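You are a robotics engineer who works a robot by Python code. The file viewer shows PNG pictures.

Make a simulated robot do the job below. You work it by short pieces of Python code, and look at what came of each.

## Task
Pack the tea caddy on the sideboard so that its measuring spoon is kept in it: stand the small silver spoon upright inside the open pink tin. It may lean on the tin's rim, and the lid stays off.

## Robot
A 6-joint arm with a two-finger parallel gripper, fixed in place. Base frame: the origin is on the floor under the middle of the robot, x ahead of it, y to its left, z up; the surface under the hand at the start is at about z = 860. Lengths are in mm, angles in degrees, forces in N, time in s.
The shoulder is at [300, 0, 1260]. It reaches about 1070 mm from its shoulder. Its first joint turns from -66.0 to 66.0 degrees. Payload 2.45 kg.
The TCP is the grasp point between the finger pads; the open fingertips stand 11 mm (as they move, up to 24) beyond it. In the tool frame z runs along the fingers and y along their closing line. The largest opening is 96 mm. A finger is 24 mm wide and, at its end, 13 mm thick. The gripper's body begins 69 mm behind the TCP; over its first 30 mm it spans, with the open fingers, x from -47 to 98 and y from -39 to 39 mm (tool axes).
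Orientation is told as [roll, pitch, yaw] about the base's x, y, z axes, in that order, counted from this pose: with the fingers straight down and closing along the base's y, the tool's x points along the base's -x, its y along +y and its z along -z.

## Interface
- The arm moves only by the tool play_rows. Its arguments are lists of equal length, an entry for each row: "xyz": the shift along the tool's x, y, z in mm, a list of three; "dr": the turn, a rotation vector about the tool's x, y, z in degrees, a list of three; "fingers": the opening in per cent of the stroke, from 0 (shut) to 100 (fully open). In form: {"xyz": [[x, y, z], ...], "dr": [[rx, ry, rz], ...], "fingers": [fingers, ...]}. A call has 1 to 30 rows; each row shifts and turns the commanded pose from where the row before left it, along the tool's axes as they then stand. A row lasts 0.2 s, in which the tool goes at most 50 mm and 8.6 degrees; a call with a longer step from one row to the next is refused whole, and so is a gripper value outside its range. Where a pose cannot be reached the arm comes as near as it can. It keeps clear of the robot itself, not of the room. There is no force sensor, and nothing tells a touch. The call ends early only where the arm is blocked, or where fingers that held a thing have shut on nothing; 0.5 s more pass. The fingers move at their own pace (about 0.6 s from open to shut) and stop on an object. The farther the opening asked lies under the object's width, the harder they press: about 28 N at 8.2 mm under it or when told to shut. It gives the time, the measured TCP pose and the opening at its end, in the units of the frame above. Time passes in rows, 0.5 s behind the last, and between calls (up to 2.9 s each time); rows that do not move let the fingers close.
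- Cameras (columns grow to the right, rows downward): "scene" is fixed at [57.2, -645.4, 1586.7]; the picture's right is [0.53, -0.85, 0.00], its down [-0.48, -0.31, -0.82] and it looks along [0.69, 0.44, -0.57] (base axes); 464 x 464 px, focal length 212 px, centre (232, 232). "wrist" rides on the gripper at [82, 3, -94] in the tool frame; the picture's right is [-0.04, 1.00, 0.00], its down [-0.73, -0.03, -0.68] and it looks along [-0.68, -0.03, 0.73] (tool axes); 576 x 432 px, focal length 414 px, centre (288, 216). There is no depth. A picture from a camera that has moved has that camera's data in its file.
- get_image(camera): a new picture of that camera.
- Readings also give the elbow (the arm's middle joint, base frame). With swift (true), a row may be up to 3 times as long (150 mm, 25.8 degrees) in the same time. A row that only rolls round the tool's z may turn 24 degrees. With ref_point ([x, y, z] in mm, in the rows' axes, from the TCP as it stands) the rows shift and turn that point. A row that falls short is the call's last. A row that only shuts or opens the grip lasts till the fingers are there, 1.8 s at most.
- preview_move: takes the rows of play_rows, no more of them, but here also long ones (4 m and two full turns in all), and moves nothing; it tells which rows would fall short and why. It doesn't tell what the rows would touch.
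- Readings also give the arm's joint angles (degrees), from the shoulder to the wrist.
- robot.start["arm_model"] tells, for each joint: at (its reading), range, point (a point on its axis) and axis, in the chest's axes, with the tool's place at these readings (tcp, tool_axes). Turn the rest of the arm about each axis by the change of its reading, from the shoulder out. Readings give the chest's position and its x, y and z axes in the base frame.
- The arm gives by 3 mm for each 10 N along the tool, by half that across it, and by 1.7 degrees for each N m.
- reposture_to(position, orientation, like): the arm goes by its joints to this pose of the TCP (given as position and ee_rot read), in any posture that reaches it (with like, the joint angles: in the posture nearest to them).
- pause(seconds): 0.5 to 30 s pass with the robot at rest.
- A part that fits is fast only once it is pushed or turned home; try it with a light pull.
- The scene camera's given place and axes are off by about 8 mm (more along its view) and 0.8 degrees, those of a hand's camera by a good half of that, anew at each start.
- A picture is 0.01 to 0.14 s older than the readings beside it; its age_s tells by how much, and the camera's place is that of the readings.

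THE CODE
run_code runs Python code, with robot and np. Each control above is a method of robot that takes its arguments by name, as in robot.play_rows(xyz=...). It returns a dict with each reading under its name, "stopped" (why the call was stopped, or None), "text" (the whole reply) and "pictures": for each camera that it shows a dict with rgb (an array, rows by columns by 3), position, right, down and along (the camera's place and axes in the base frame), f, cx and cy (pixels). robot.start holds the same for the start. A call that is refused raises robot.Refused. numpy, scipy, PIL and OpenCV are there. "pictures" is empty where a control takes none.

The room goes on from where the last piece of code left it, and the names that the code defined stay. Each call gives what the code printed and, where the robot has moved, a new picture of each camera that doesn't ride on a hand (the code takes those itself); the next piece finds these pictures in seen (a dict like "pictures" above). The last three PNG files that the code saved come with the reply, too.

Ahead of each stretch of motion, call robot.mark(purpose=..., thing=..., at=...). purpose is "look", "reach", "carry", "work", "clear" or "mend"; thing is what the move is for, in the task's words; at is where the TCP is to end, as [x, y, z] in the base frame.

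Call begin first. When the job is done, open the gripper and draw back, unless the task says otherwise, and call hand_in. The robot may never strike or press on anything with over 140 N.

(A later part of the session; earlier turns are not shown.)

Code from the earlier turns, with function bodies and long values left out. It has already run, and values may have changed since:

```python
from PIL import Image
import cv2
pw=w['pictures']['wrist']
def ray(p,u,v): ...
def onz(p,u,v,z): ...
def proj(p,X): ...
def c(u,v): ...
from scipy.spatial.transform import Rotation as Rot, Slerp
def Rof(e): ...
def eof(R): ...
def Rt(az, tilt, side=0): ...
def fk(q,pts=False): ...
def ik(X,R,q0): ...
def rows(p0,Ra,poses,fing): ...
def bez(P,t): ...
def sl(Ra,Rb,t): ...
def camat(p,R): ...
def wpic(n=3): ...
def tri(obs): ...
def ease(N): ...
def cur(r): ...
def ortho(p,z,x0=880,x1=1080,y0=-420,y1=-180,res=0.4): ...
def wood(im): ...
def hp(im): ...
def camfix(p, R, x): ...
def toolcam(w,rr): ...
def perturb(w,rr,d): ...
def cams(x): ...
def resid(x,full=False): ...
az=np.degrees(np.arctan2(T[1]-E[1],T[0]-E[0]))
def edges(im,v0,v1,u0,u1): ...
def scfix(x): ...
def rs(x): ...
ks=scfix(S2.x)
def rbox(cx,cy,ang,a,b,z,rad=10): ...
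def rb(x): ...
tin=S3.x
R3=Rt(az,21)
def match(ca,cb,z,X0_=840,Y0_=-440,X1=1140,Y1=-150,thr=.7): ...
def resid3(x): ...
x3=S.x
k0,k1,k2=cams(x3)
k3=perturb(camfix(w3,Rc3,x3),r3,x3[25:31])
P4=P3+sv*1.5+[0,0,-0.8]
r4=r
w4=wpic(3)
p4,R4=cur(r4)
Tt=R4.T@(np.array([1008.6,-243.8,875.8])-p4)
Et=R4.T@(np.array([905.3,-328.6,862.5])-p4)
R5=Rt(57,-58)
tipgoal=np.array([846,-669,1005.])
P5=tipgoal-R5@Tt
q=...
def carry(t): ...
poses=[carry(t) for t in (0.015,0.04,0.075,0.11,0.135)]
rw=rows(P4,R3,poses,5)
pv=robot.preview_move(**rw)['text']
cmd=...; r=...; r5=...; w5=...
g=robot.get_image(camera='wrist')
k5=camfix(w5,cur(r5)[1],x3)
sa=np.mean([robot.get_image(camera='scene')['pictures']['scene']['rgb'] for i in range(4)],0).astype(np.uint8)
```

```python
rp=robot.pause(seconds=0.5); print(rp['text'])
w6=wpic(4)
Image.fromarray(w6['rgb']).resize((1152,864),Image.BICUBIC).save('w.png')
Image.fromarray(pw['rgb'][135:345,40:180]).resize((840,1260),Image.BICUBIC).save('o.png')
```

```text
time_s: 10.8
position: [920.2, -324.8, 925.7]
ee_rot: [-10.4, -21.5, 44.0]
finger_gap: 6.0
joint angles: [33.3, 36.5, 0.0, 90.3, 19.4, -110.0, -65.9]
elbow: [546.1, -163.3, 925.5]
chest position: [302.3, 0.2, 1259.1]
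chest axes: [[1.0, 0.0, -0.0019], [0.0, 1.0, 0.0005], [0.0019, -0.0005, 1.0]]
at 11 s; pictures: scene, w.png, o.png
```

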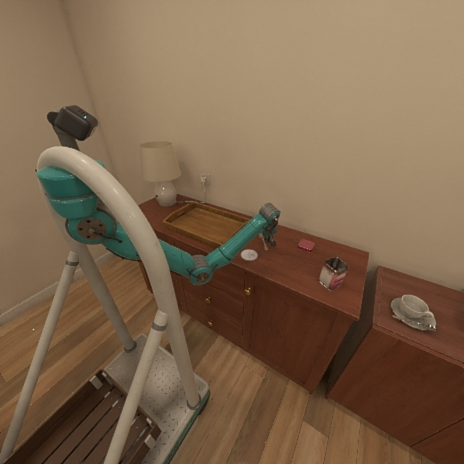

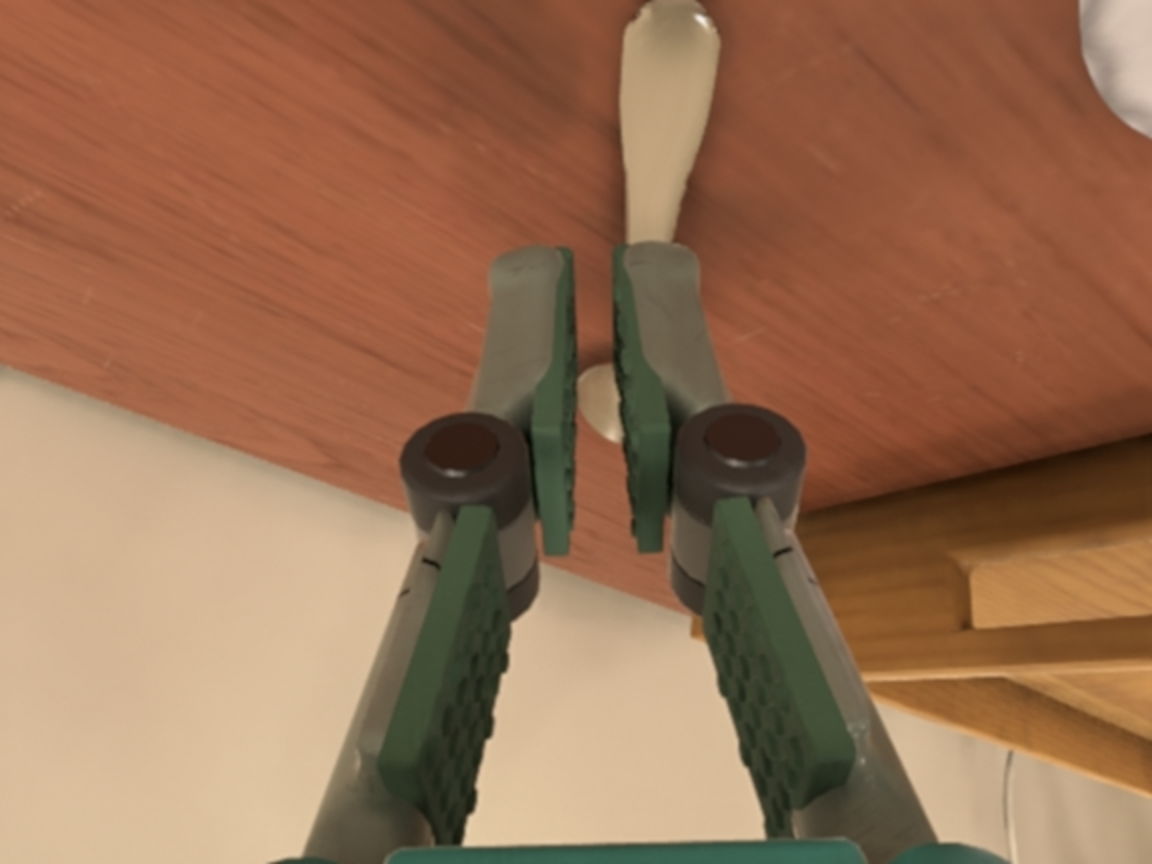

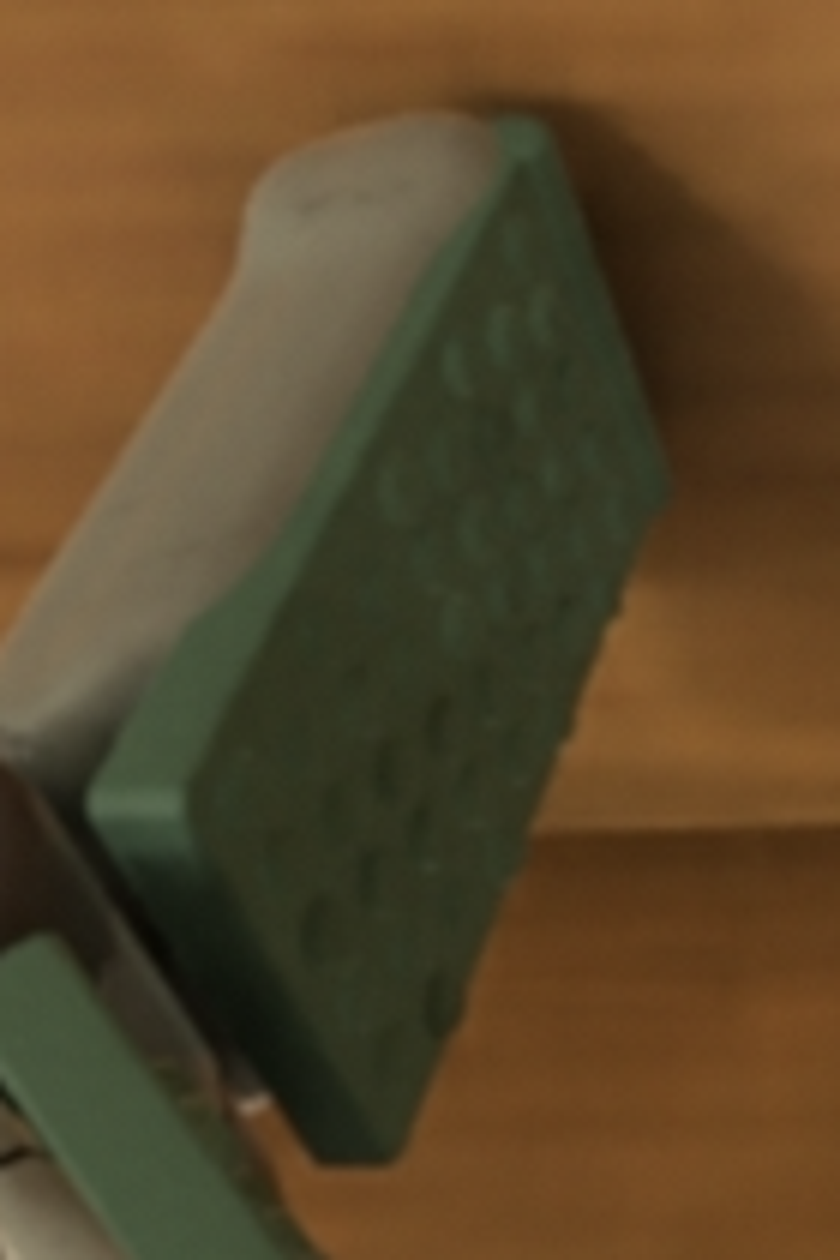

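```python
E2=np.array([904.4,-335.0,861.6]); az=39.3; sv=np.array([np.cos(np.radians(az)),np.sin(np.radians(az)),0]); nv=np.array([-sv[1],sv[0],0])
P6=E2+37.5*sv; P6[2]=889.0; R6=Rt(az,33)
pc,Rc=cmd
poses=[(bez([pc,[P6[0],P6[1],pc[2]],[P6[0],P6[1],910],P6],t),sl(Rc,R6,min(1,t*1.3))) for t in ease(8)]
for p,R in poses: print(p.round(1),ik(p,R,r['joint angles'])[0].round(1),(p+R@[12,0,24]).round(1),(p+R@[98,0,-69]).round(1))
rw=rows(pc,Rc,poses,32)
pv=robot.preview_move(**rw)['text']; print(pv)
if 'every row' in pv:
    robot.mark(purpose='mend',thing='small silver spoon',at=P6.tolist())
    r=robot.play_rows(**rw); print(r['text']); r7=r; cmd=poses[-1]
    w7=wpic(3)
    Image.fromarray(w7['rgb']).resize((1152,864),Image.BICUBIC).save('w.png')
```

```text
[ 923.5 -321.7  925.4] [  33.3   36.7    0.    89.4   20.5 -109.4  -65. ] [ 924.9 -326.   898.9] [ 830.8 -393.4  950.3]
[ 926.8 -318.3  924. ] [  33.5   36.9    0.    88.4   22.7 -109.2  -64. ] [ 928.3 -321.5  897.4] [ 834.  -391.   945.7]
[ 929.8 -315.1  920.7] [  33.9   37.1   -0.    87.    25.4 -108.8  -63. ] [ 931.5 -317.1  894. ] [ 837.  -388.9  938.1]
[ 931.9 -312.9  915.2] [  34.5   37.2   -0.    85.4   28.5 -108.2  -62.2] [ 933.8 -313.4  888.4] [ 839.1 -387.7  927.7]
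[ 933.  -311.7  907.9] [  35.2   37.1   -0.    83.6   31.5 -107.4  -61.6] [ 935.1 -310.8  881.2] [ 840.2 -387.3  915.5]
[ 933.3 -311.3  900.2] [  35.7   36.9   -0.    82.3   33.3 -106.6  -61.6] [ 935.7 -309.4  873.5] [ 840.7 -387.2  904.7]
[ 933.4 -311.3  893.5] [  35.7   36.6    0.    81.9   33.2 -106.   -62. ] [ 935.7 -309.3  866.8] [ 840.7 -387.1  898. ]
[ 933.4 -311.2  889. ] [  35.7   36.4   -0.    81.6   33.1 -105.6  -62.3] [ 935.7 -309.3  862.3] [ 840.7 -387.1  893.5]
every row is in reach
time_s: 12.7
position: [932.4, -311.5, 888.5]
ee_rot: [0.2, -32.9, 39.5]
finger_gap: 30.8
joint angles: [35.8, 36.3, 0.0, 82.0, 33.3, -106.1, -62.3]
elbow: [542.1, -172.5, 924.3]
joints allow a turn about the tool's z of: [230.0, -110.0]
chest position: [302.3, 0.2, 1259.1]
chest axes: [[1.0, 0.0, -0.0019], [0.0, 1.0, 0.0005], [0.0019, -0.0005, 1.0]]
at 13 s; pictures: scene, w.png
```

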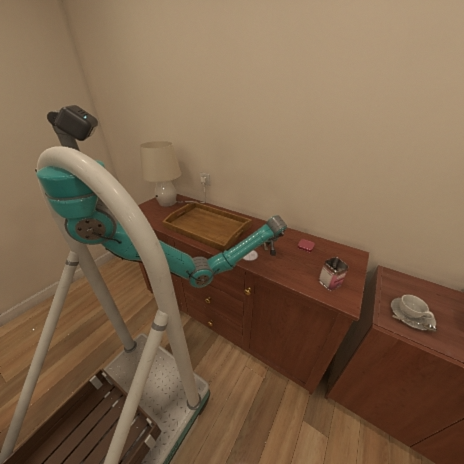

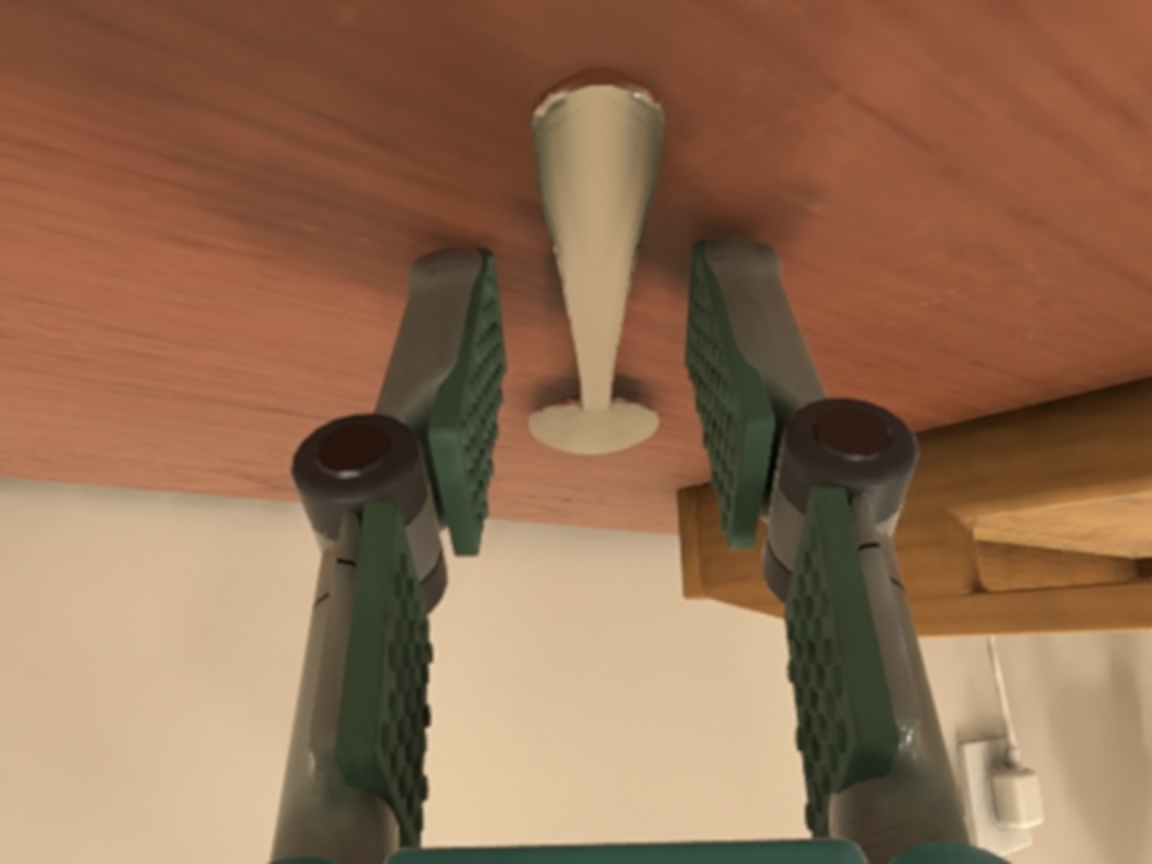

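```python
k7=camfix(w7,cur(r7)[1],x3)
E7=onz(k7,598/2,84/2,861.8); T7=onz(k7,594/2,455/2,875.8); print(E7,T7,tri([(k7,594/2,455/2),(k5,628/2,443/2)]))
P7=P6+sv*2
robot.mark(purpose='mend',thing='small silver spoon',at=P7.tolist())
rw=rows(P6,R6,[(P7,R6)]*4,[22,10,0,0])
r=robot.play_rows(**rw); print(r['text']); r8=r
w8=wpic(3)
Image.fromarray(w8['rgb']).resize((1152,864),Image.BICUBIC).save('w.png')
```

```text
[ 905.72 -333.54  861.8 ] [ 998.66 -258.96  875.8 ] (array([1020.36, -240.74,  869.06]), [array([ 0.3, -0. ]), array([-0.3,  0. ])])
time_s: 14.2
position: [934.7, -310.8, 887.7]
ee_rot: [0.1, -32.9, 39.5]
finger_gap: 12.0
joint angles: [35.6, 36.4, 0.0, 81.8, 33.2, -106.0, -62.2]
elbow: [541.6, -173.7, 925.6]
joints allow a turn about the tool's z of: [230.0, -110.0]
chest position: [302.2, 0.2, 1259.1]
chest axes: [[1.0, 0.0, -0.0019], [0.0, 1.0, 0.0005], [0.0019, -0.0005, 1.0]]
at 14 s; pictures: scene, w.png
```

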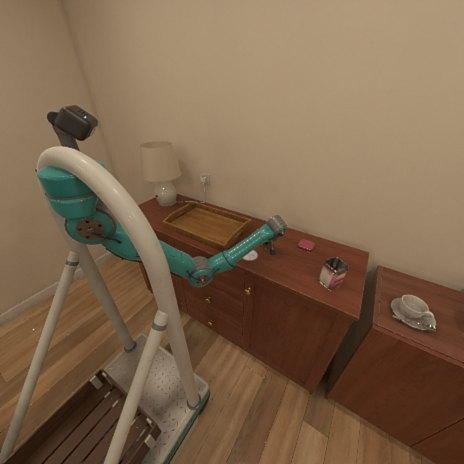

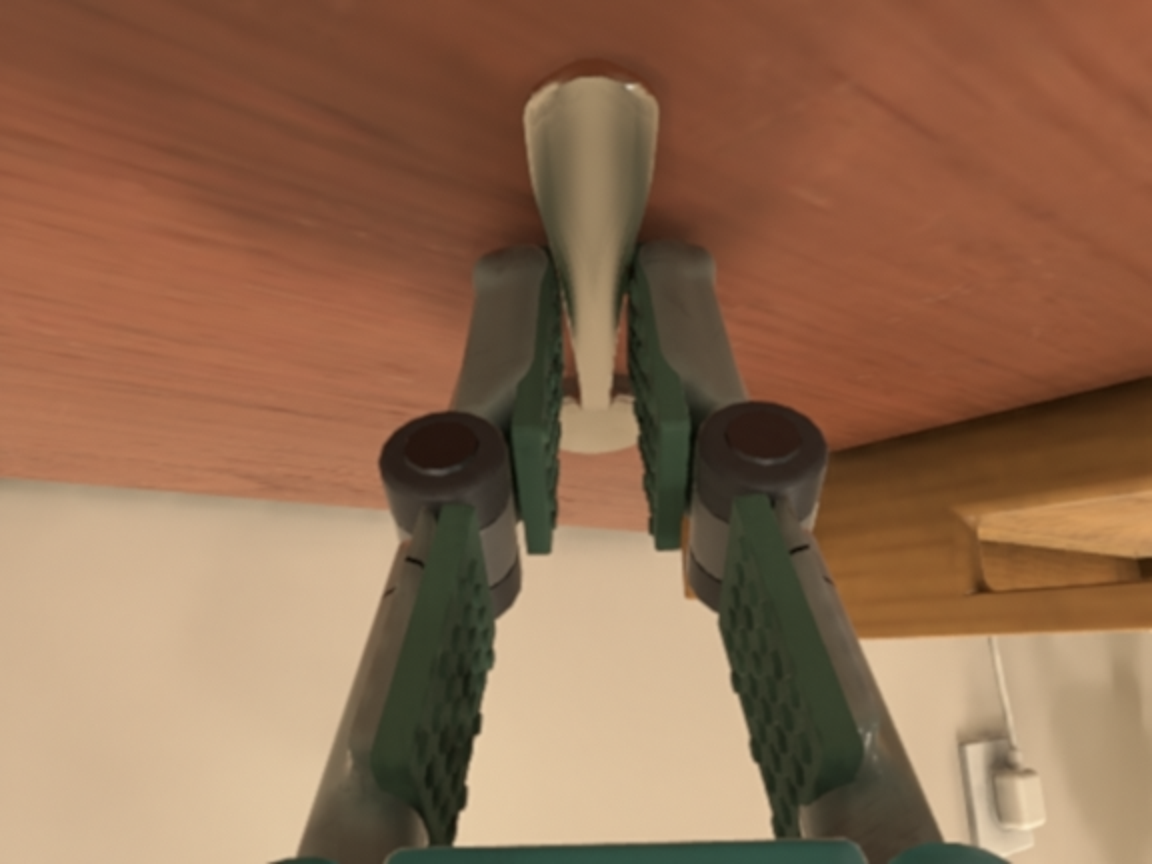

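```python
print(tri([(k2,628/2,528/2),(k3,604/2,560/2)]), tri([(k7,595/2,411/2),(k5,636/2,361/2)]))
P8=P7+[0,-1,22]
poses=[(P7+(P8-P7)*t,R6) for t in ease(4)]
rw=rows(P7,R6,poses,0)
robot.mark(purpose='carry',thing='small silver spoon',at=P8.tolist())
r=robot.play_rows(**rw); print(r['text']); r9=r; cmd=poses[-1]
w9=wpic(3)
Image.fromarray(w9['rgb']).resize((1152,864),Image.BICUBIC).save('w.png')
```

```text
(array([1014.99, -238.38,  872.55]), [array([ 0.8, -0.3]), array([-0.8,  0.3])]) (array([ 976.47, -276.33,  872.8 ]), [array([ 0.5, -0.1]), array([-0.5,  0. ])])
time_s: 15.3
position: [933.4, -311.0, 910.4]
ee_rot: [0.1, -32.8, 39.5]
finger_gap: 12.0
joint angles: [35.7, 37.5, 0.0, 83.2, 33.6, -108.1, -60.9]
elbow: [548.2, -176.1, 935.4]
joints allow a turn about the tool's z of: [230.0, -110.0]
chest position: [302.3, 0.2, 1259.1]
chest axes: [[1.0, 0.0, -0.0019], [0.0, 1.0, 0.0005], [0.0019, -0.0005, 1.0]]
at 15 s; pictures: scene, w.png
```

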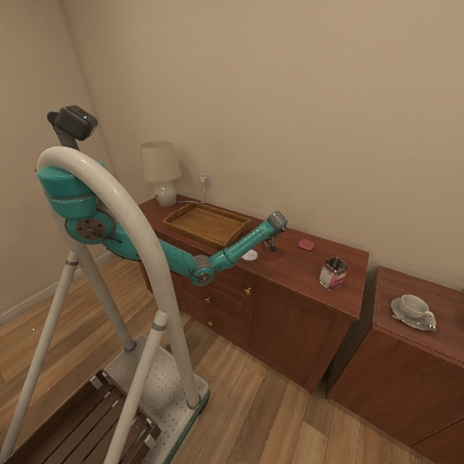

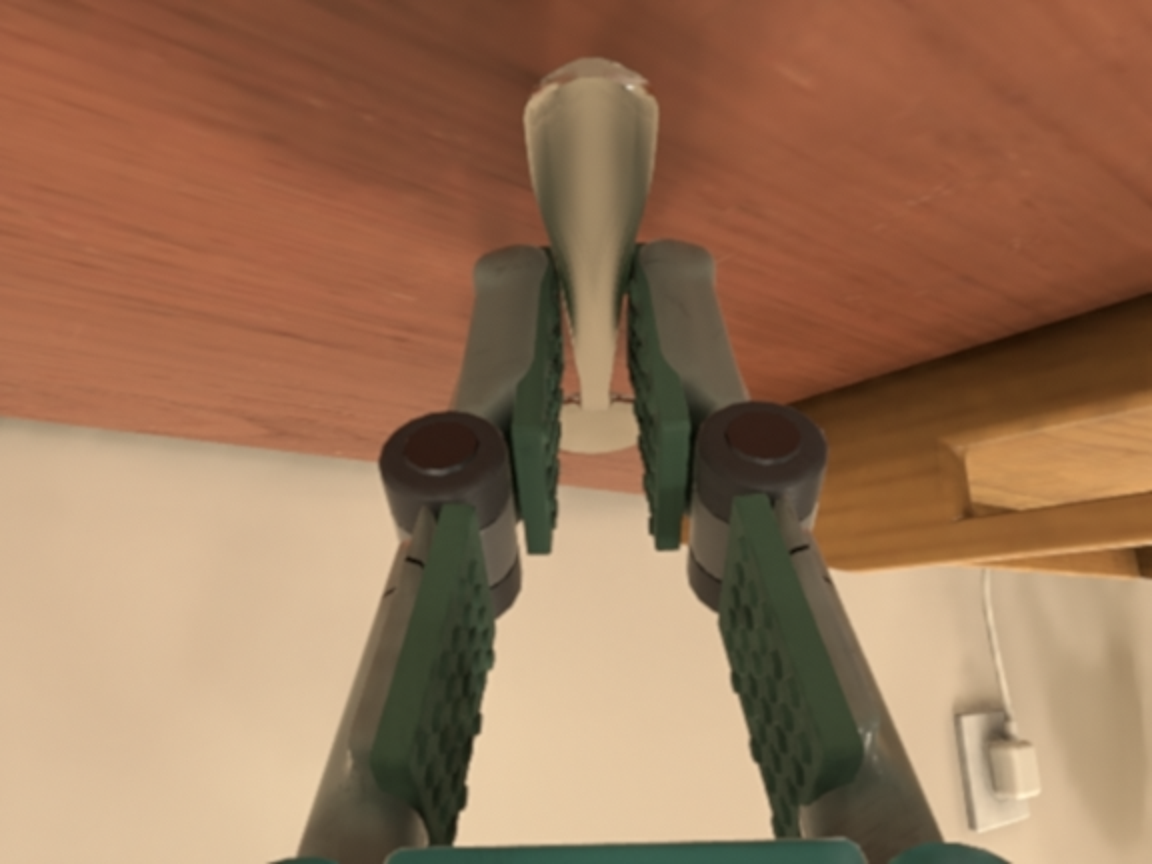

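```python
pg=np.array([934.4,-310.5,888.2]); Rg=cur(r8)[1]
Tt=Rg.T@(np.array([1019.5,-241.2,869.5])-pg); Et=Rg.T@(np.array([905.9,-334,862])-pg); print(Tt,Et,np.linalg.norm(Tt-Et))
R9=Rt(64,-48); P9=np.array([847,-667,1003.])-R9@Tt; print(P9)
def carry(t):
    u=t*t*(3-2*t)*0.7+0.3*t*t
    p=bez([P8,P8+[0,0,80],[930,-480,P9[2]+5],P9],t)
    Rr=Rt(az+(64-az)*u,33+(-48-33)*u)
    rad=np.array([p[0]-300,p[1],0]); rad/=np.linalg.norm(rad); ax=np.cross([0,0,-1],rad)
    return p,Rot.from_rotvec(ax*np.radians(23*np.sin(np.pi*t))).as_matrix()@Rr
q=np.array(r9['joint angles'])
poses=[carry(t) for t in ease(20)]
for p,R in poses:
    q,e=ik(p,R,q); print(p.round(),q.round(1),(p+R@Tt).round(),fk(q,True)[2][3].round())
rw=rows(P8,R6,poses,0); print(np.linalg.norm(rw['xyz'],axis=1).max(),np.linalg.norm(rw['dr'],axis=1).max())
print(robot.preview_move(**rw)['text'])
for a_ in (57,60,64,68):
    R=Rt(a_,-44); print(a_,ik(np.array([848,-666,864.])-R@Tt,R,q))
```

```text
[-81.99  -0.79  75.31] [45.25 -0.01  1.93] 146.877670188494
[ 846.78 -665.66 1114.32]
[ 935. -311.  917.] [  35.6   37.3   -0.    84.1   33.5 -107.   -61.3] [1021. -243.  899.] [ 546. -176.  931.]
[ 935. -312.  925.] [  35.7   37.    -0.    85.7   33.4 -106.4  -61.9] [1021. -244.  908.] [ 544. -175.  929.]
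[ 935. -315.  934.] [  35.8   36.9   -0.    87.4   32.8 -106.1  -62.8] [1021. -247.  918.] [ 543. -175.  929.]
[ 934. -320.  946.] [  35.8   37.1   -0.    89.    31.5 -106.   -64.1] [1021. -252.  929.] [ 544. -176.  930.]
[ 934. -328.  960.] [  35.7   37.8    0.    90.3   29.2 -106.4  -65.9] [1020. -261.  940.] [ 547. -178.  933.]
[ 933. -339.  975.] [  35.5   38.9    0.    91.3   25.8 -107.3  -68.1] [1019. -273.  950.] [ 553. -181.  940.]
[ 932. -354.  992.] [  35.2   40.6   -0.    91.7   20.9 -108.7  -70.9] [1017. -290.  959.] [ 562. -185.  949.]
[ 929. -372. 1010.] [  34.7   42.8    0.    91.4   14.6 -110.4  -74.5] [1013. -313.  966.] [ 574. -189.  962.]
[ 926. -394. 1027.] [  34.1   45.4    0.    90.     6.9 -112.   -78.9] [1007. -341.  972.] [ 586. -194.  977.]
[ 922. -419. 1045.] [  33.5   48.2    0.    87.6   -1.7 -113.   -84. ] [ 999. -374.  977.] [ 600. -198.  994.]
[ 917. -446. 1061.] [  33.    51.1    0.    84.1  -10.8 -113.   -89.5] [ 987. -411.  981.] [ 612. -203. 1012.]
[ 910. -475. 1075.] [  32.8   53.8   -0.    79.7  -19.4 -112.1  -94.9] [ 972. -450.  986.] [ 622. -208. 1030.]
[ 903. -505. 1087.] [  33.1   56.4   -0.    74.9  -27.  -110.4  -99.9] [ 954. -488.  990.] [ 629. -215. 1048.]
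[ 895. -535. 1097.] [  33.7   58.7   -0.    69.8  -33.3 -108.2 -104.2] [ 936. -525.  994.] [ 634. -223. 1064.]
[ 886. -564. 1104.] [  34.6   60.8   -0.    64.8  -38.1 -105.7 -107.8] [ 917. -559.  997.] [ 636. -232. 1079.]
[ 877. -591. 1109.] [  35.7   62.8    0.    60.1  -41.5 -103.3 -110.8] [ 898. -590. 1000.] [ 637. -242. 1093.]
[ 868. -615. 1112.] [  36.9   64.5   -0.    55.7  -43.9 -101.2 -113.1] [ 882. -616. 1002.] [ 635. -252. 1106.]
[ 860. -635. 1114.] [  38.    66.2    0.    51.8  -45.3  -99.2 -114.9] [ 868. -637. 1003.] [ 634. -261. 1118.]
[ 853. -652. 1114.] [  39.1   67.6   -0.    48.3  -46.1  -97.7 -116.2] [ 856. -654. 1003.] [ 632. -269. 1129.]
[ 847. -666. 1114.] [  39.9   68.9   -0.    45.3  -46.6  -96.4 -117. ] [ 847. -667. 1003.] [ 630. -276. 1138.]
33.1823233213107 8.53591992699088
every row is in reach
57 (array([ 40.81,  70.11,   0.  ,  23.99, -43.54, -87.54, -98.46]), np.float64(4.4021538045884095e-13))
60 (array([  40.89,   66.65,    0.  ,   31.17,  -43.04,  -88.15, -103.26]), np.float64(6.9305946169829135e-12))
64 (array([  41.06,   63.42,    0.  ,   37.84,  -42.17,  -87.89, -108.61]), np.float64(2.4207953365553694e-13))
68 (array([  41.28,   60.86,   -0.  ,   43.07,  -41.04,  -87.16, -113.47]), np.float64(2.456100681307078e-13))
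at 15 s; pictures: scene
```

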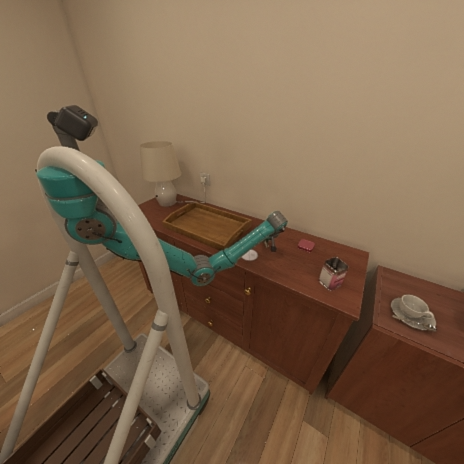

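```python
poses=[carry(t) for t in ease(22)]
rw=rows(P8,R6,poses,0)
robot.mark(purpose='carry',thing='small silver spoon',at=P9.tolist())
r=robot.play_rows(**rw); print(r['text']); r10=r; cmd=poses[-1]; print(cmd[0],eof(cmd[1]))
w10=wpic(4)
Image.fromarray(w10['rgb']).resize((1152,864),Image.BICUBIC).save('w.png')
sa=np.mean([robot.get_image(camera='scene')['pictures']['scene']['rgb'] for i in range(4)],0).astype(np.uint8)
Image.fromarray(sa[180:300,280:400]).resize((960,960),Image.BICUBIC).save('s.png')
```

```text
time_s: 20.2
position: [848.4, -667.7, 1112.6]
ee_rot: [0.1, 48.2, 64.3]
finger_gap: 12.0
joint angles: [40.0, 68.9, 0.0, 45.5, -46.6, -96.2, -117.3]
elbow: [628.5, -273.5, 1139.8]
joints allow a turn about the tool's z of: [290.0, -50.0]
chest position: [302.4, -0.2, 1259.0]
chest axes: [[1.0, 0.0001, -0.002], [-0.0001, 1.0, 0.0009], [0.002, -0.0009, 1.0]]
[ 846.78 -665.66 1114.32] [-0. 48. 64.]
at 20 s; pictures: scene, w.png, s.png
```

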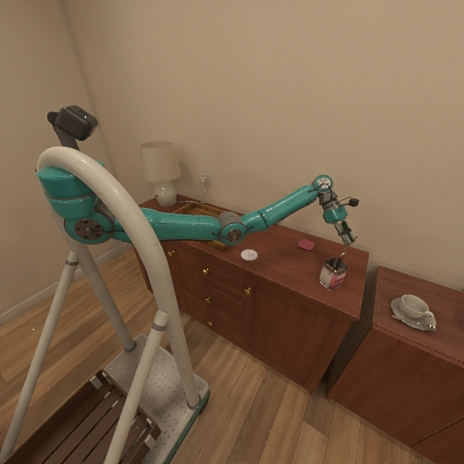

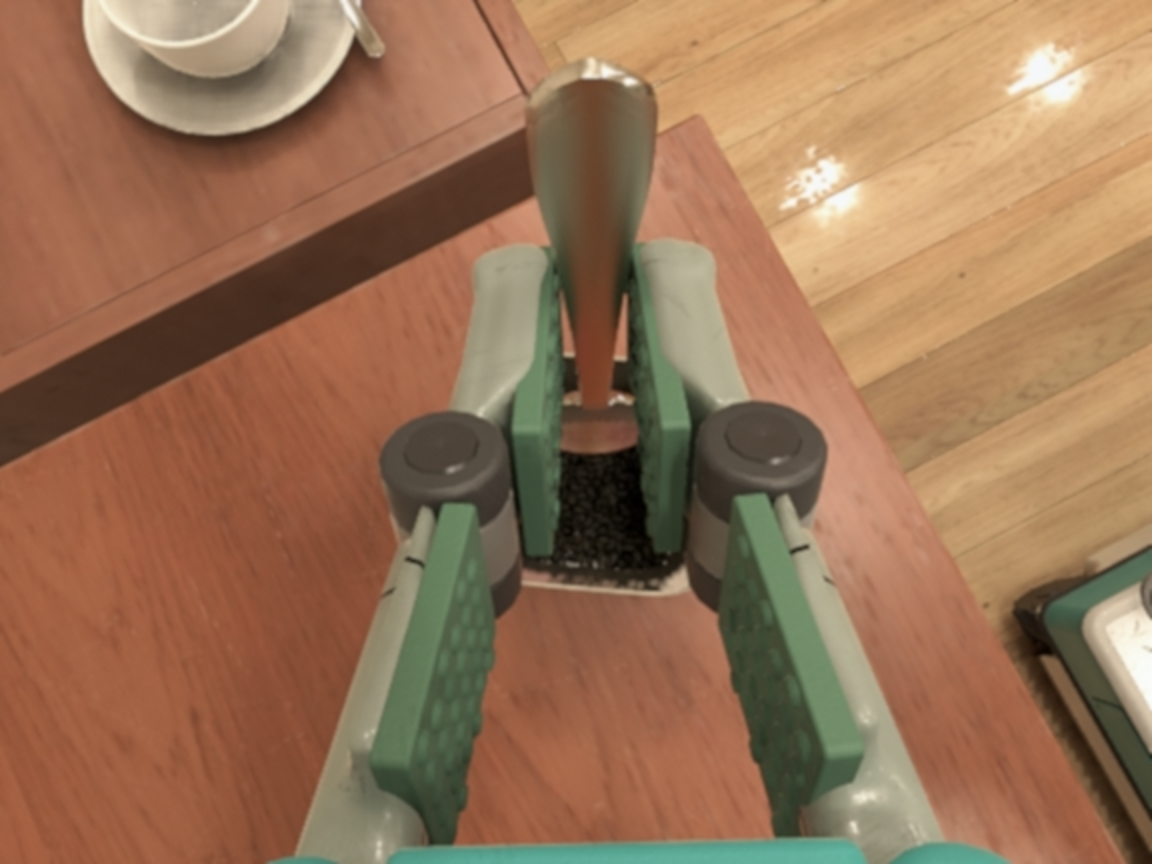

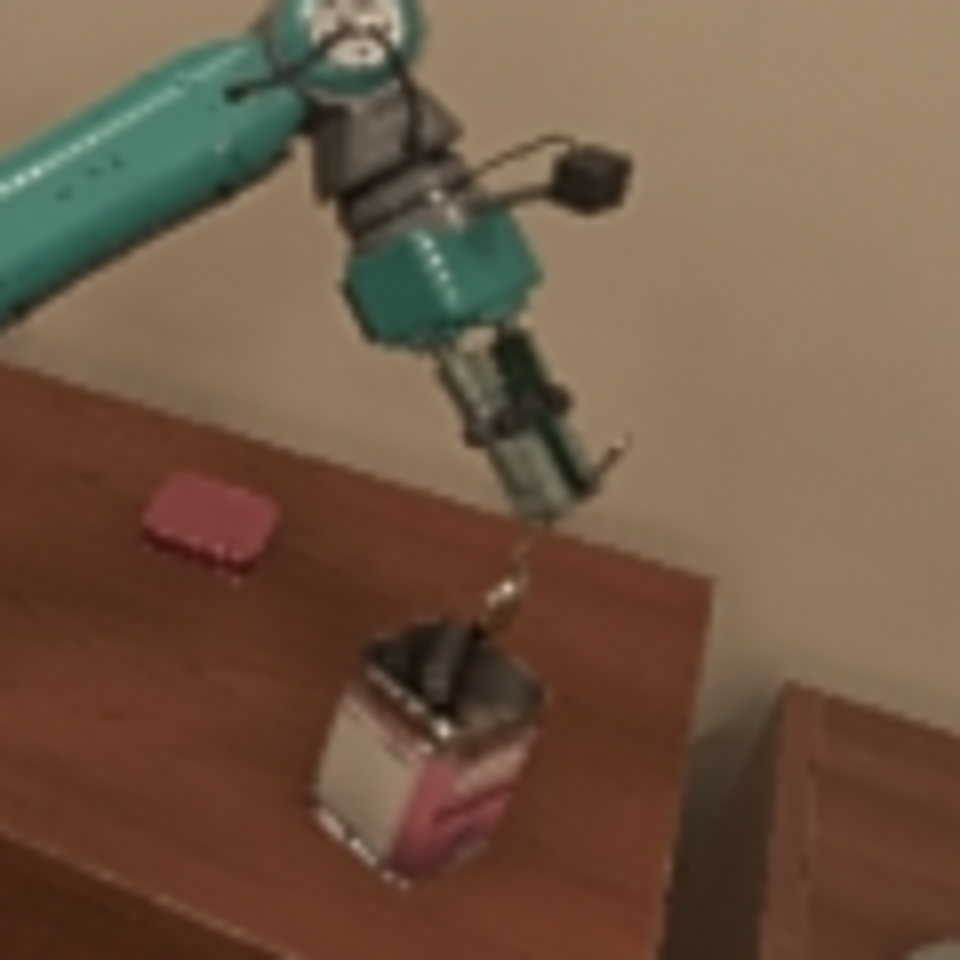

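```python
k10=camfix(w10,cur(r10)[1],x3); print(k10['position'],k10['along'])
def crop(k,u0,v0,u1,v1,s,lines=(),gam=.7):
    im=(255*(k['rgb'][v0:v1,u0:u1]/255.)**gam).astype(np.uint8); im=np.array(Image.fromarray(im).resize(((u1-u0)*s,(v1-v0)*s),Image.BICUBIC))
    for L in lines: cv2.polylines(im,[((proj(k,L)-[u0,v0])*s).astype(np.int32)],True,(0,255,0),1)
    return Image.fromarray(im)
crop(k10,225,160,375,310,7,[rbox(*tin)]).save('w.png')
for z in (965,974,980): print(z,[onz(k10,u/2,v/2,z)[:2].round(1).tolist() for u,v in [(565,357),(626,360),(525,584),(660,593),(686,585)]])
print('table corner',onz(k10,700/2,114/2,861.5),onz(ks,*c(1072,952),861.5),onz(k10,5/2,466/2,861.5),onz(k10,1120/2,860/2,861.5))
p,R=cur(r10); print((proj(ks,[p+R@Tt,p+R@Et,p+R@[12,0,24],p+R@[-12,0,24]])-[280,180])*8)
```

```text
[ 856.37 -654.28 1230.34] [-0.03 -0.1  -0.99]
965 [[840.4, -705.4], [823.3, -695.2], [885.3, -646.5], [848.8, -624.3], [840.3, -622.7]]
974 [[841.0, -703.6], [824.4, -693.8], [884.4, -646.7], [849.0, -625.3], [840.9, -623.8]]
980 [[841.3, -702.5], [825.2, -692.9], [883.7, -646.9], [849.2, -626.0], [841.2, -624.5]]
table corner [ 725.47 -797.95  861.5 ] [ 720.77 -797.36  861.5 ] [1082.16 -799.28  861.5 ] [ 726.96 -426.57  861.5 ]
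[[475.68 636.88]
 [626.1  437.56]
 [585.67 500.47]
 [542.52 512.76]]
at 20 s; pictures: w.png
```

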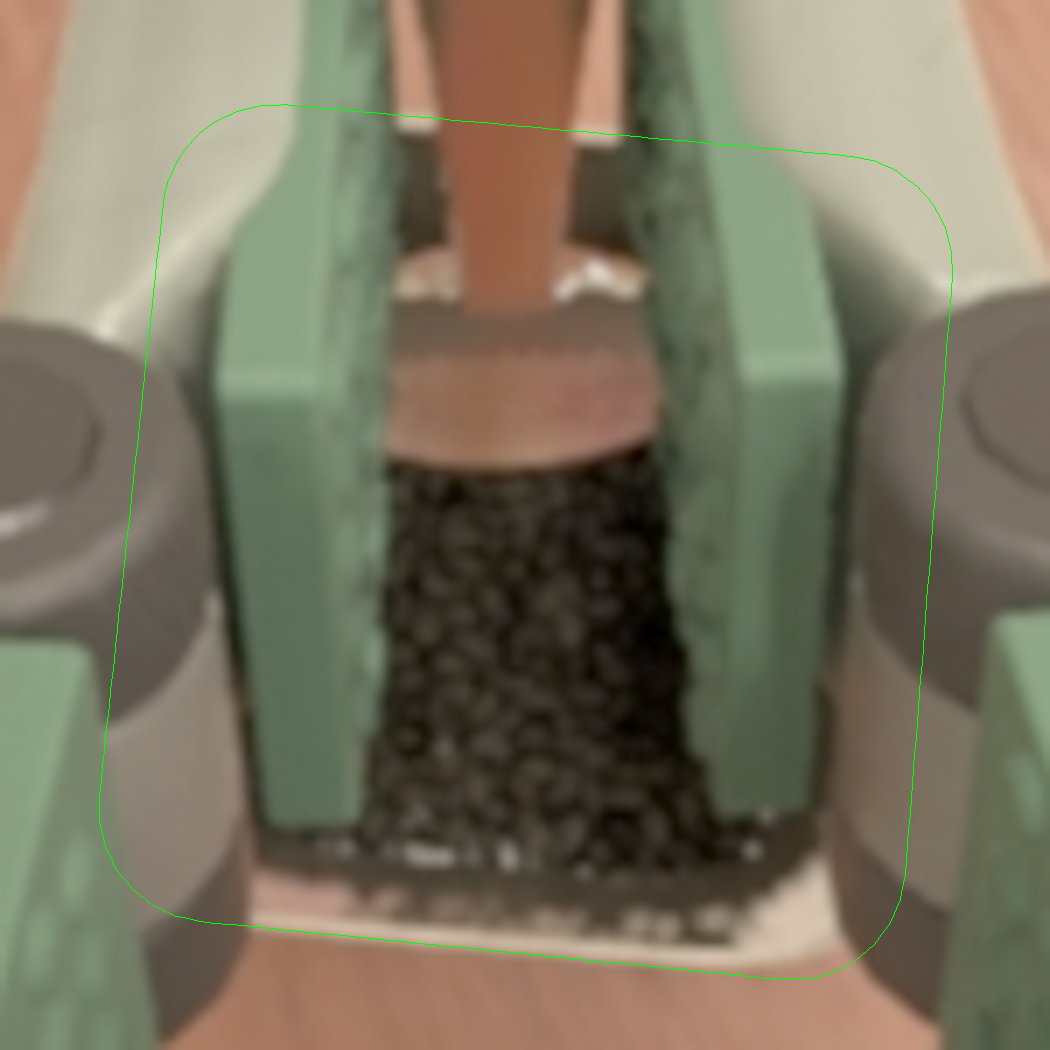

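```python
TC=np.array([851.5,-668,0]); hv=np.array([np.cos(np.radians(57.5)),np.sin(np.radians(57.5)),0]); lv=np.array([-hv[1],hv[0],0])
R10=Rt(58.5,-45); P10=TC-6*hv+[0,0,930]-R10@Tt; print(P10)
pc,Rc=cur(r10)
poses=[(pc+(P10-pc)*t,sl(Rc,R10,t)) for t in ease(7)]
rw=rows(pc,Rc,poses,0)
pv=robot.preview_move(**rw)['text']; print(pv)
if 'every row' in pv:
    robot.mark(purpose='carry',thing='small silver spoon',at=P10.tolist())
    r=robot.play_rows(**rw); print(r['text']); r11=r; cmd=poses[-1]
    w11=wpic(6); k11=camfix(w11,cur(r11)[1],x3)
    tin2=np.array([851.5,-668,-32.5,71,71,974])
    crop(k11,200,130,400,340,6,[rbox(*tin2)]).save('w.png')
    sb=np.mean([robot.get_image(camera='scene')['pictures']['scene']['rgb'] for i in range(4)],0).astype(np.uint8)
    Image.fromarray(sb[180:300,280:400]).resize((960,960),Image.BICUBIC).save('s.png')
```

```text
[ 845.14 -676.67 1041.23]
every row is in reach
time_s: 22.1
position: [847.1, -675.8, 1041.2]
ee_rot: [-0.1, 44.7, 58.5]
finger_gap: 12.0
joint angles: [40.9, 70.5, 0.0, 33.1, -43.9, -92.9, -106.2]
elbow: [625.1, -284.9, 1151.4]
joints allow a turn about the tool's z of: [270.0, -60.0]
chest position: [302.4, -1.0, 1258.9]
chest axes: [[1.0, 0.0, -0.002], [0.0, 1.0, 0.0009], [0.002, -0.0009, 1.0]]
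at 22 s; pictures: scene, w.png, s.png
```

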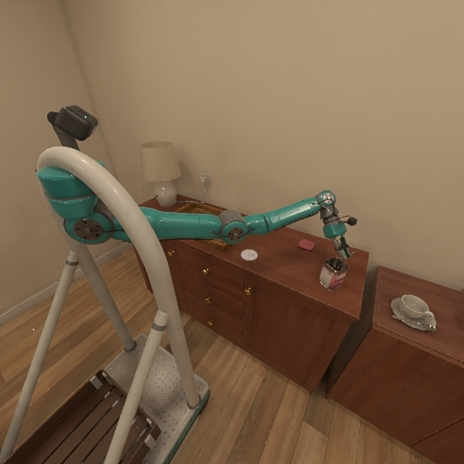

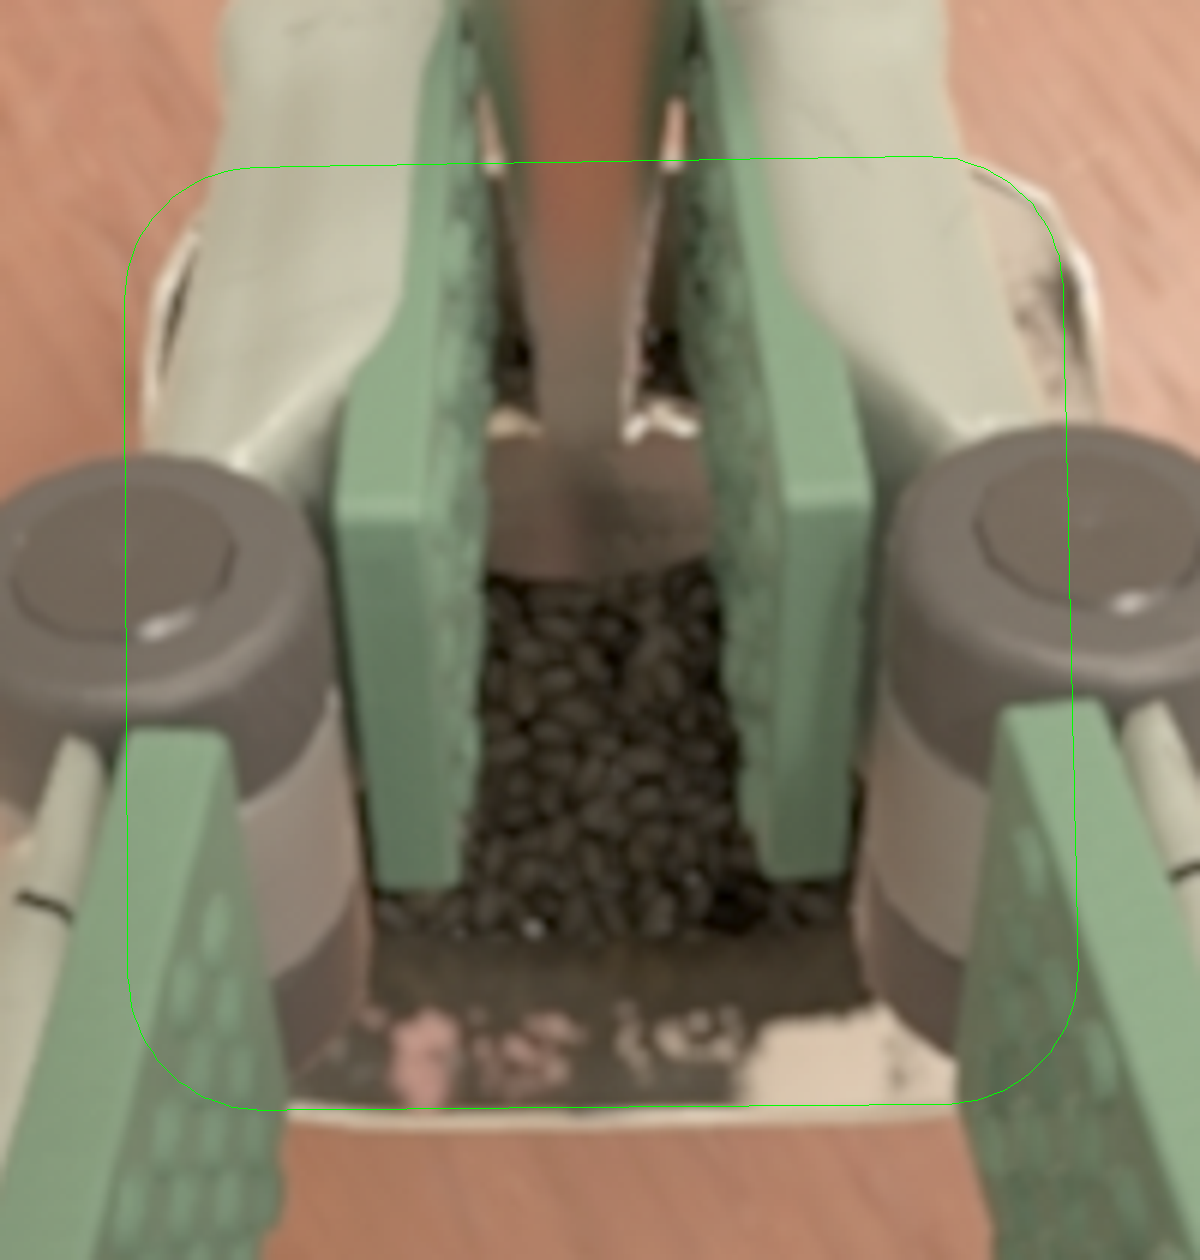

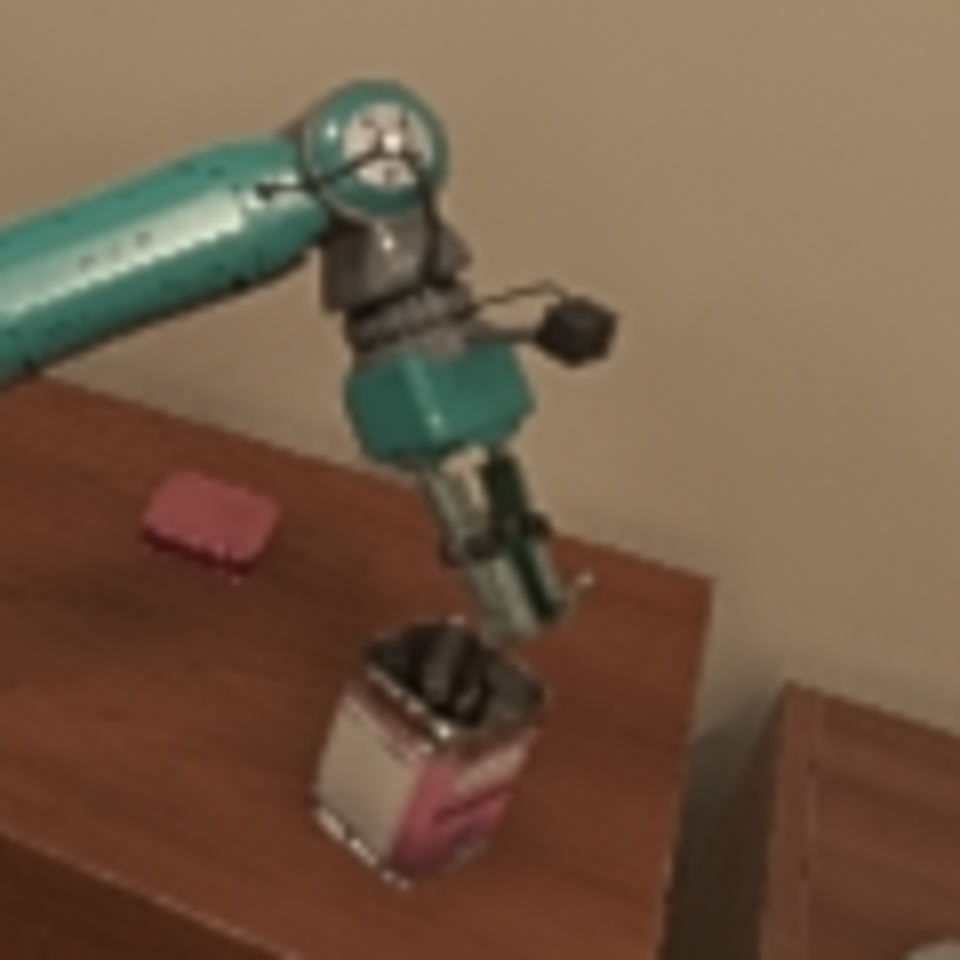

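```python
def hl(X): X=np.array(X)-TC; return np.array([X@hv,X@lv,X[2]])
print('cams',hl(k10['position']),hl(k11['position']))
A=lambda u,v:(225+u/7,160+v/7); B=lambda u,v:(200+u/6,130+v/6)
for z in (966,970,974,978):
    print(z,'far',hl(onz(k10,*A(597,141),z))[0].round(1),hl(onz(k11,*B(670,172),z))[0].round(1),'near',hl(onz(k10,*A(550,937),z))[0].round(1),hl(onz(k11,*B(600,1108),z))[0].round(1),'sides',hl(onz(k11,*B(143,400),z))[1].round(1),hl(onz(k11,*B(1105,400),z))[1].round(1))
for z in range(865,925,10):
    print(z,'tea edge',hl(onz(k10,*A(550,868),z))[0].round(1),hl(onz(k11,*B(600,940),z))[0].round(1),hl(onz(k11,*B(665,325),z))[0].round(1))
# texture scale between the two pictures
def orth2(k,z,h0=-2,h1=33,l0=-16,l1=14,res=.25,pad=0):
    H,L=np.meshgrid(np.arange(h0-pad,h1+pad,res),np.arange(l0-pad,l1+pad,res),indexing='ij')
    X=TC+H[...,None]*hv+L[...,None]*lv+np.array([0,0,z]); uv=proj(k,X).astype(np.float32)-.5
    g=np.clip(k['rgb'].astype(np.float32).mean(2),0,60); g=cv2.remap(g,uv[...,0],uv[...,1],cv2.INTER_CUBIC); return cv2.GaussianBlur(g,(0,0),1.5)-cv2.GaussianBlur(g,(0,0),8)
for z in range(850,940,5):
    a=orth2(k11,z,0,31,-13,9); b=orth2(k10,z,0,31,-13,9,pad=6)
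    res=cv2.matchTemplate(b,a,cv2.TM_CCOEFF_NORMED); res=cv2.resize(res,None,fx=4,fy=4,interpolation=cv2.INTER_CUBIC); j,i=np.unravel_index(res.argmax(),res.shape); print(z,round(float(res.max()),3),(j-1.5)/16-6,(i-1.5)/16-6)
```

```text
cams [  14.19    3.26 1230.34] [  -0.41   -1.22 1160.78]
966 far -37.7 -36.1 near 35.1 37.1 sides -35.5 40.1
970 far -36.9 -35.3 near 34.8 36.4 sides -34.8 39.3
974 far -36.1 -34.6 near 34.5 35.6 sides -34.1 38.4
978 far -35.3 -33.9 near 34.2 34.8 sides -33.4 37.6
865 tea edge 34.7 36.9 -36.1
875 tea edge 34.1 35.6 -34.9
885 tea edge 33.6 34.4 -33.7
895 tea edge 33.0 33.1 -32.5
905 tea edge 32.4 31.8 -31.3
915 tea edge 31.9 30.6 -30.1
850 0.688 -2.59375 0.71875
855 0.684 -2.34375 0.84375
860 0.674 -2.09375 0.84375
865 0.652 -1.84375 0.90625
870 0.624 -1.59375 0.90625
875 0.599 -1.34375 0.90625
880 0.588 -1.03125 0.90625
885 0.591 -0.71875 0.90625
890 0.601 -0.46875 0.90625
895 0.605 -0.21875 0.96875
900 0.598 0.09375 1.09375
905 0.595 0.40625 1.09375
910 0.593 0.59375 1.15625
915 0.572 0.90625 1.15625
920 0.555 1.28125 1.34375
925 0.549 1.59375 1.34375
930 0.531 1.84375 1.40625
935 0.497 2.09375 1.40625
at 22 s; pictures: none, as the robot has not moved
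```

```python
R11=Rt(60,-49.5); P11=TC-9.5*hv+2.2*lv+[0,0,873]-R11@Tt; print(P11,ik(P11,R11,r11['joint angles'])[0])
for n,x in dict(up=[12,0,24],upL=[12,19,24],upR=[12,-19,24],low=[-12,0,24],knL=[-14.4,26,-17],knR=[-14.4,-26,-17],body=[-47,0,-69],end=Et).items(): print(n,hl(P11+R11@x))
pc,Rc=cur(r11)
poses=[(pc+(P11-pc)*t,sl(Rc,R11,min(1,t*1.2))) for t in (0.08,0.24,0.44,0.63,0.78,0.88,0.94,0.98,1)]
print([hl(p+R@[12,0,24]).round(1).tolist() for p,R in poses])
rw=rows(pc,Rc,poses,0)
pv=robot.preview_move(**rw)['text']; print(pv)
if 'every row' in pv:
    robot.mark(purpose='carry',thing='small silver spoon',at=P11.tolist())
    r=robot.play_rows(**rw); print(r['text']); r12=r; cmd=poses[-1]
    w12=wpic(6); k12=camfix(w12,cur(r12)[1],x3)
    tin2=np.r_[(TC+2.2*lv+.5*hv)[:2],-32.5,72,72,972]
    crop(k12,130,20,470,400,3,[rbox(*tin2)]).save('w.png')
    sb=np.mean([robot.get_image(camera='scene')['pictures']['scene']['rgb'] for i in range(4)],0).astype(np.uint8)
    Image.fromarray(sb[180:300,280:400]).resize((960,960),Image.BICUBIC).save('s.png')
    Image.fromarray(np.hstack([np.array(crop(k,260,20,340,260,5)) for k in (k11,k12)])).save('o.png')
```

```text
[ 845.87 -670.95  984.25] [  39.79   66.04   -0.     31.52  -48.6   -87.54 -102.1 ]
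up [-31.54   2.03 977.79]
upL [-32.37  21.01 977.79]
upR [-30.71 -16.96 977.79]
low [-15.96   2.71 959.54]
knL [ 15.61  30.11 984.34]
knR [ 17.87 -21.84 984.34]
body [ 77.4    6.78 993.33]
end [ -36.34    1.81 1017.4 ]
[[-34.1, -0.7, 1028.2], [-33.7, -0.3, 1019.5], [-33.2, 0.3, 1008.7], [-32.7, 0.8, 998.3], [-32.3, 1.3, 990.2], [-31.9, 1.6, 984.6], [-31.7, 1.8, 981.2], [-31.6, 2.0, 978.9], [-31.5, 2.0, 977.8]]
every row is in reach
time_s: 24.0
position: [843.6, -671.3, 984.7]
ee_rot: [0.5, 49.5, 60.1]
finger_gap: 12.0
joint angles: [39.9, 65.3, 0.0, 33.7, -48.5, -88.7, -103.2]
elbow: [621.9, -272.5, 1112.6]
joints allow a turn about the tool's z of: [270.0, -70.0]
chest position: [302.4, -1.0, 1258.9]
chest axes: [[1.0, 0.0, -0.002], [0.0, 1.0, 0.0008], [0.002, -0.0008, 1.0]]
at 28 s; pictures: scene, w.png, s.png, o.png
```

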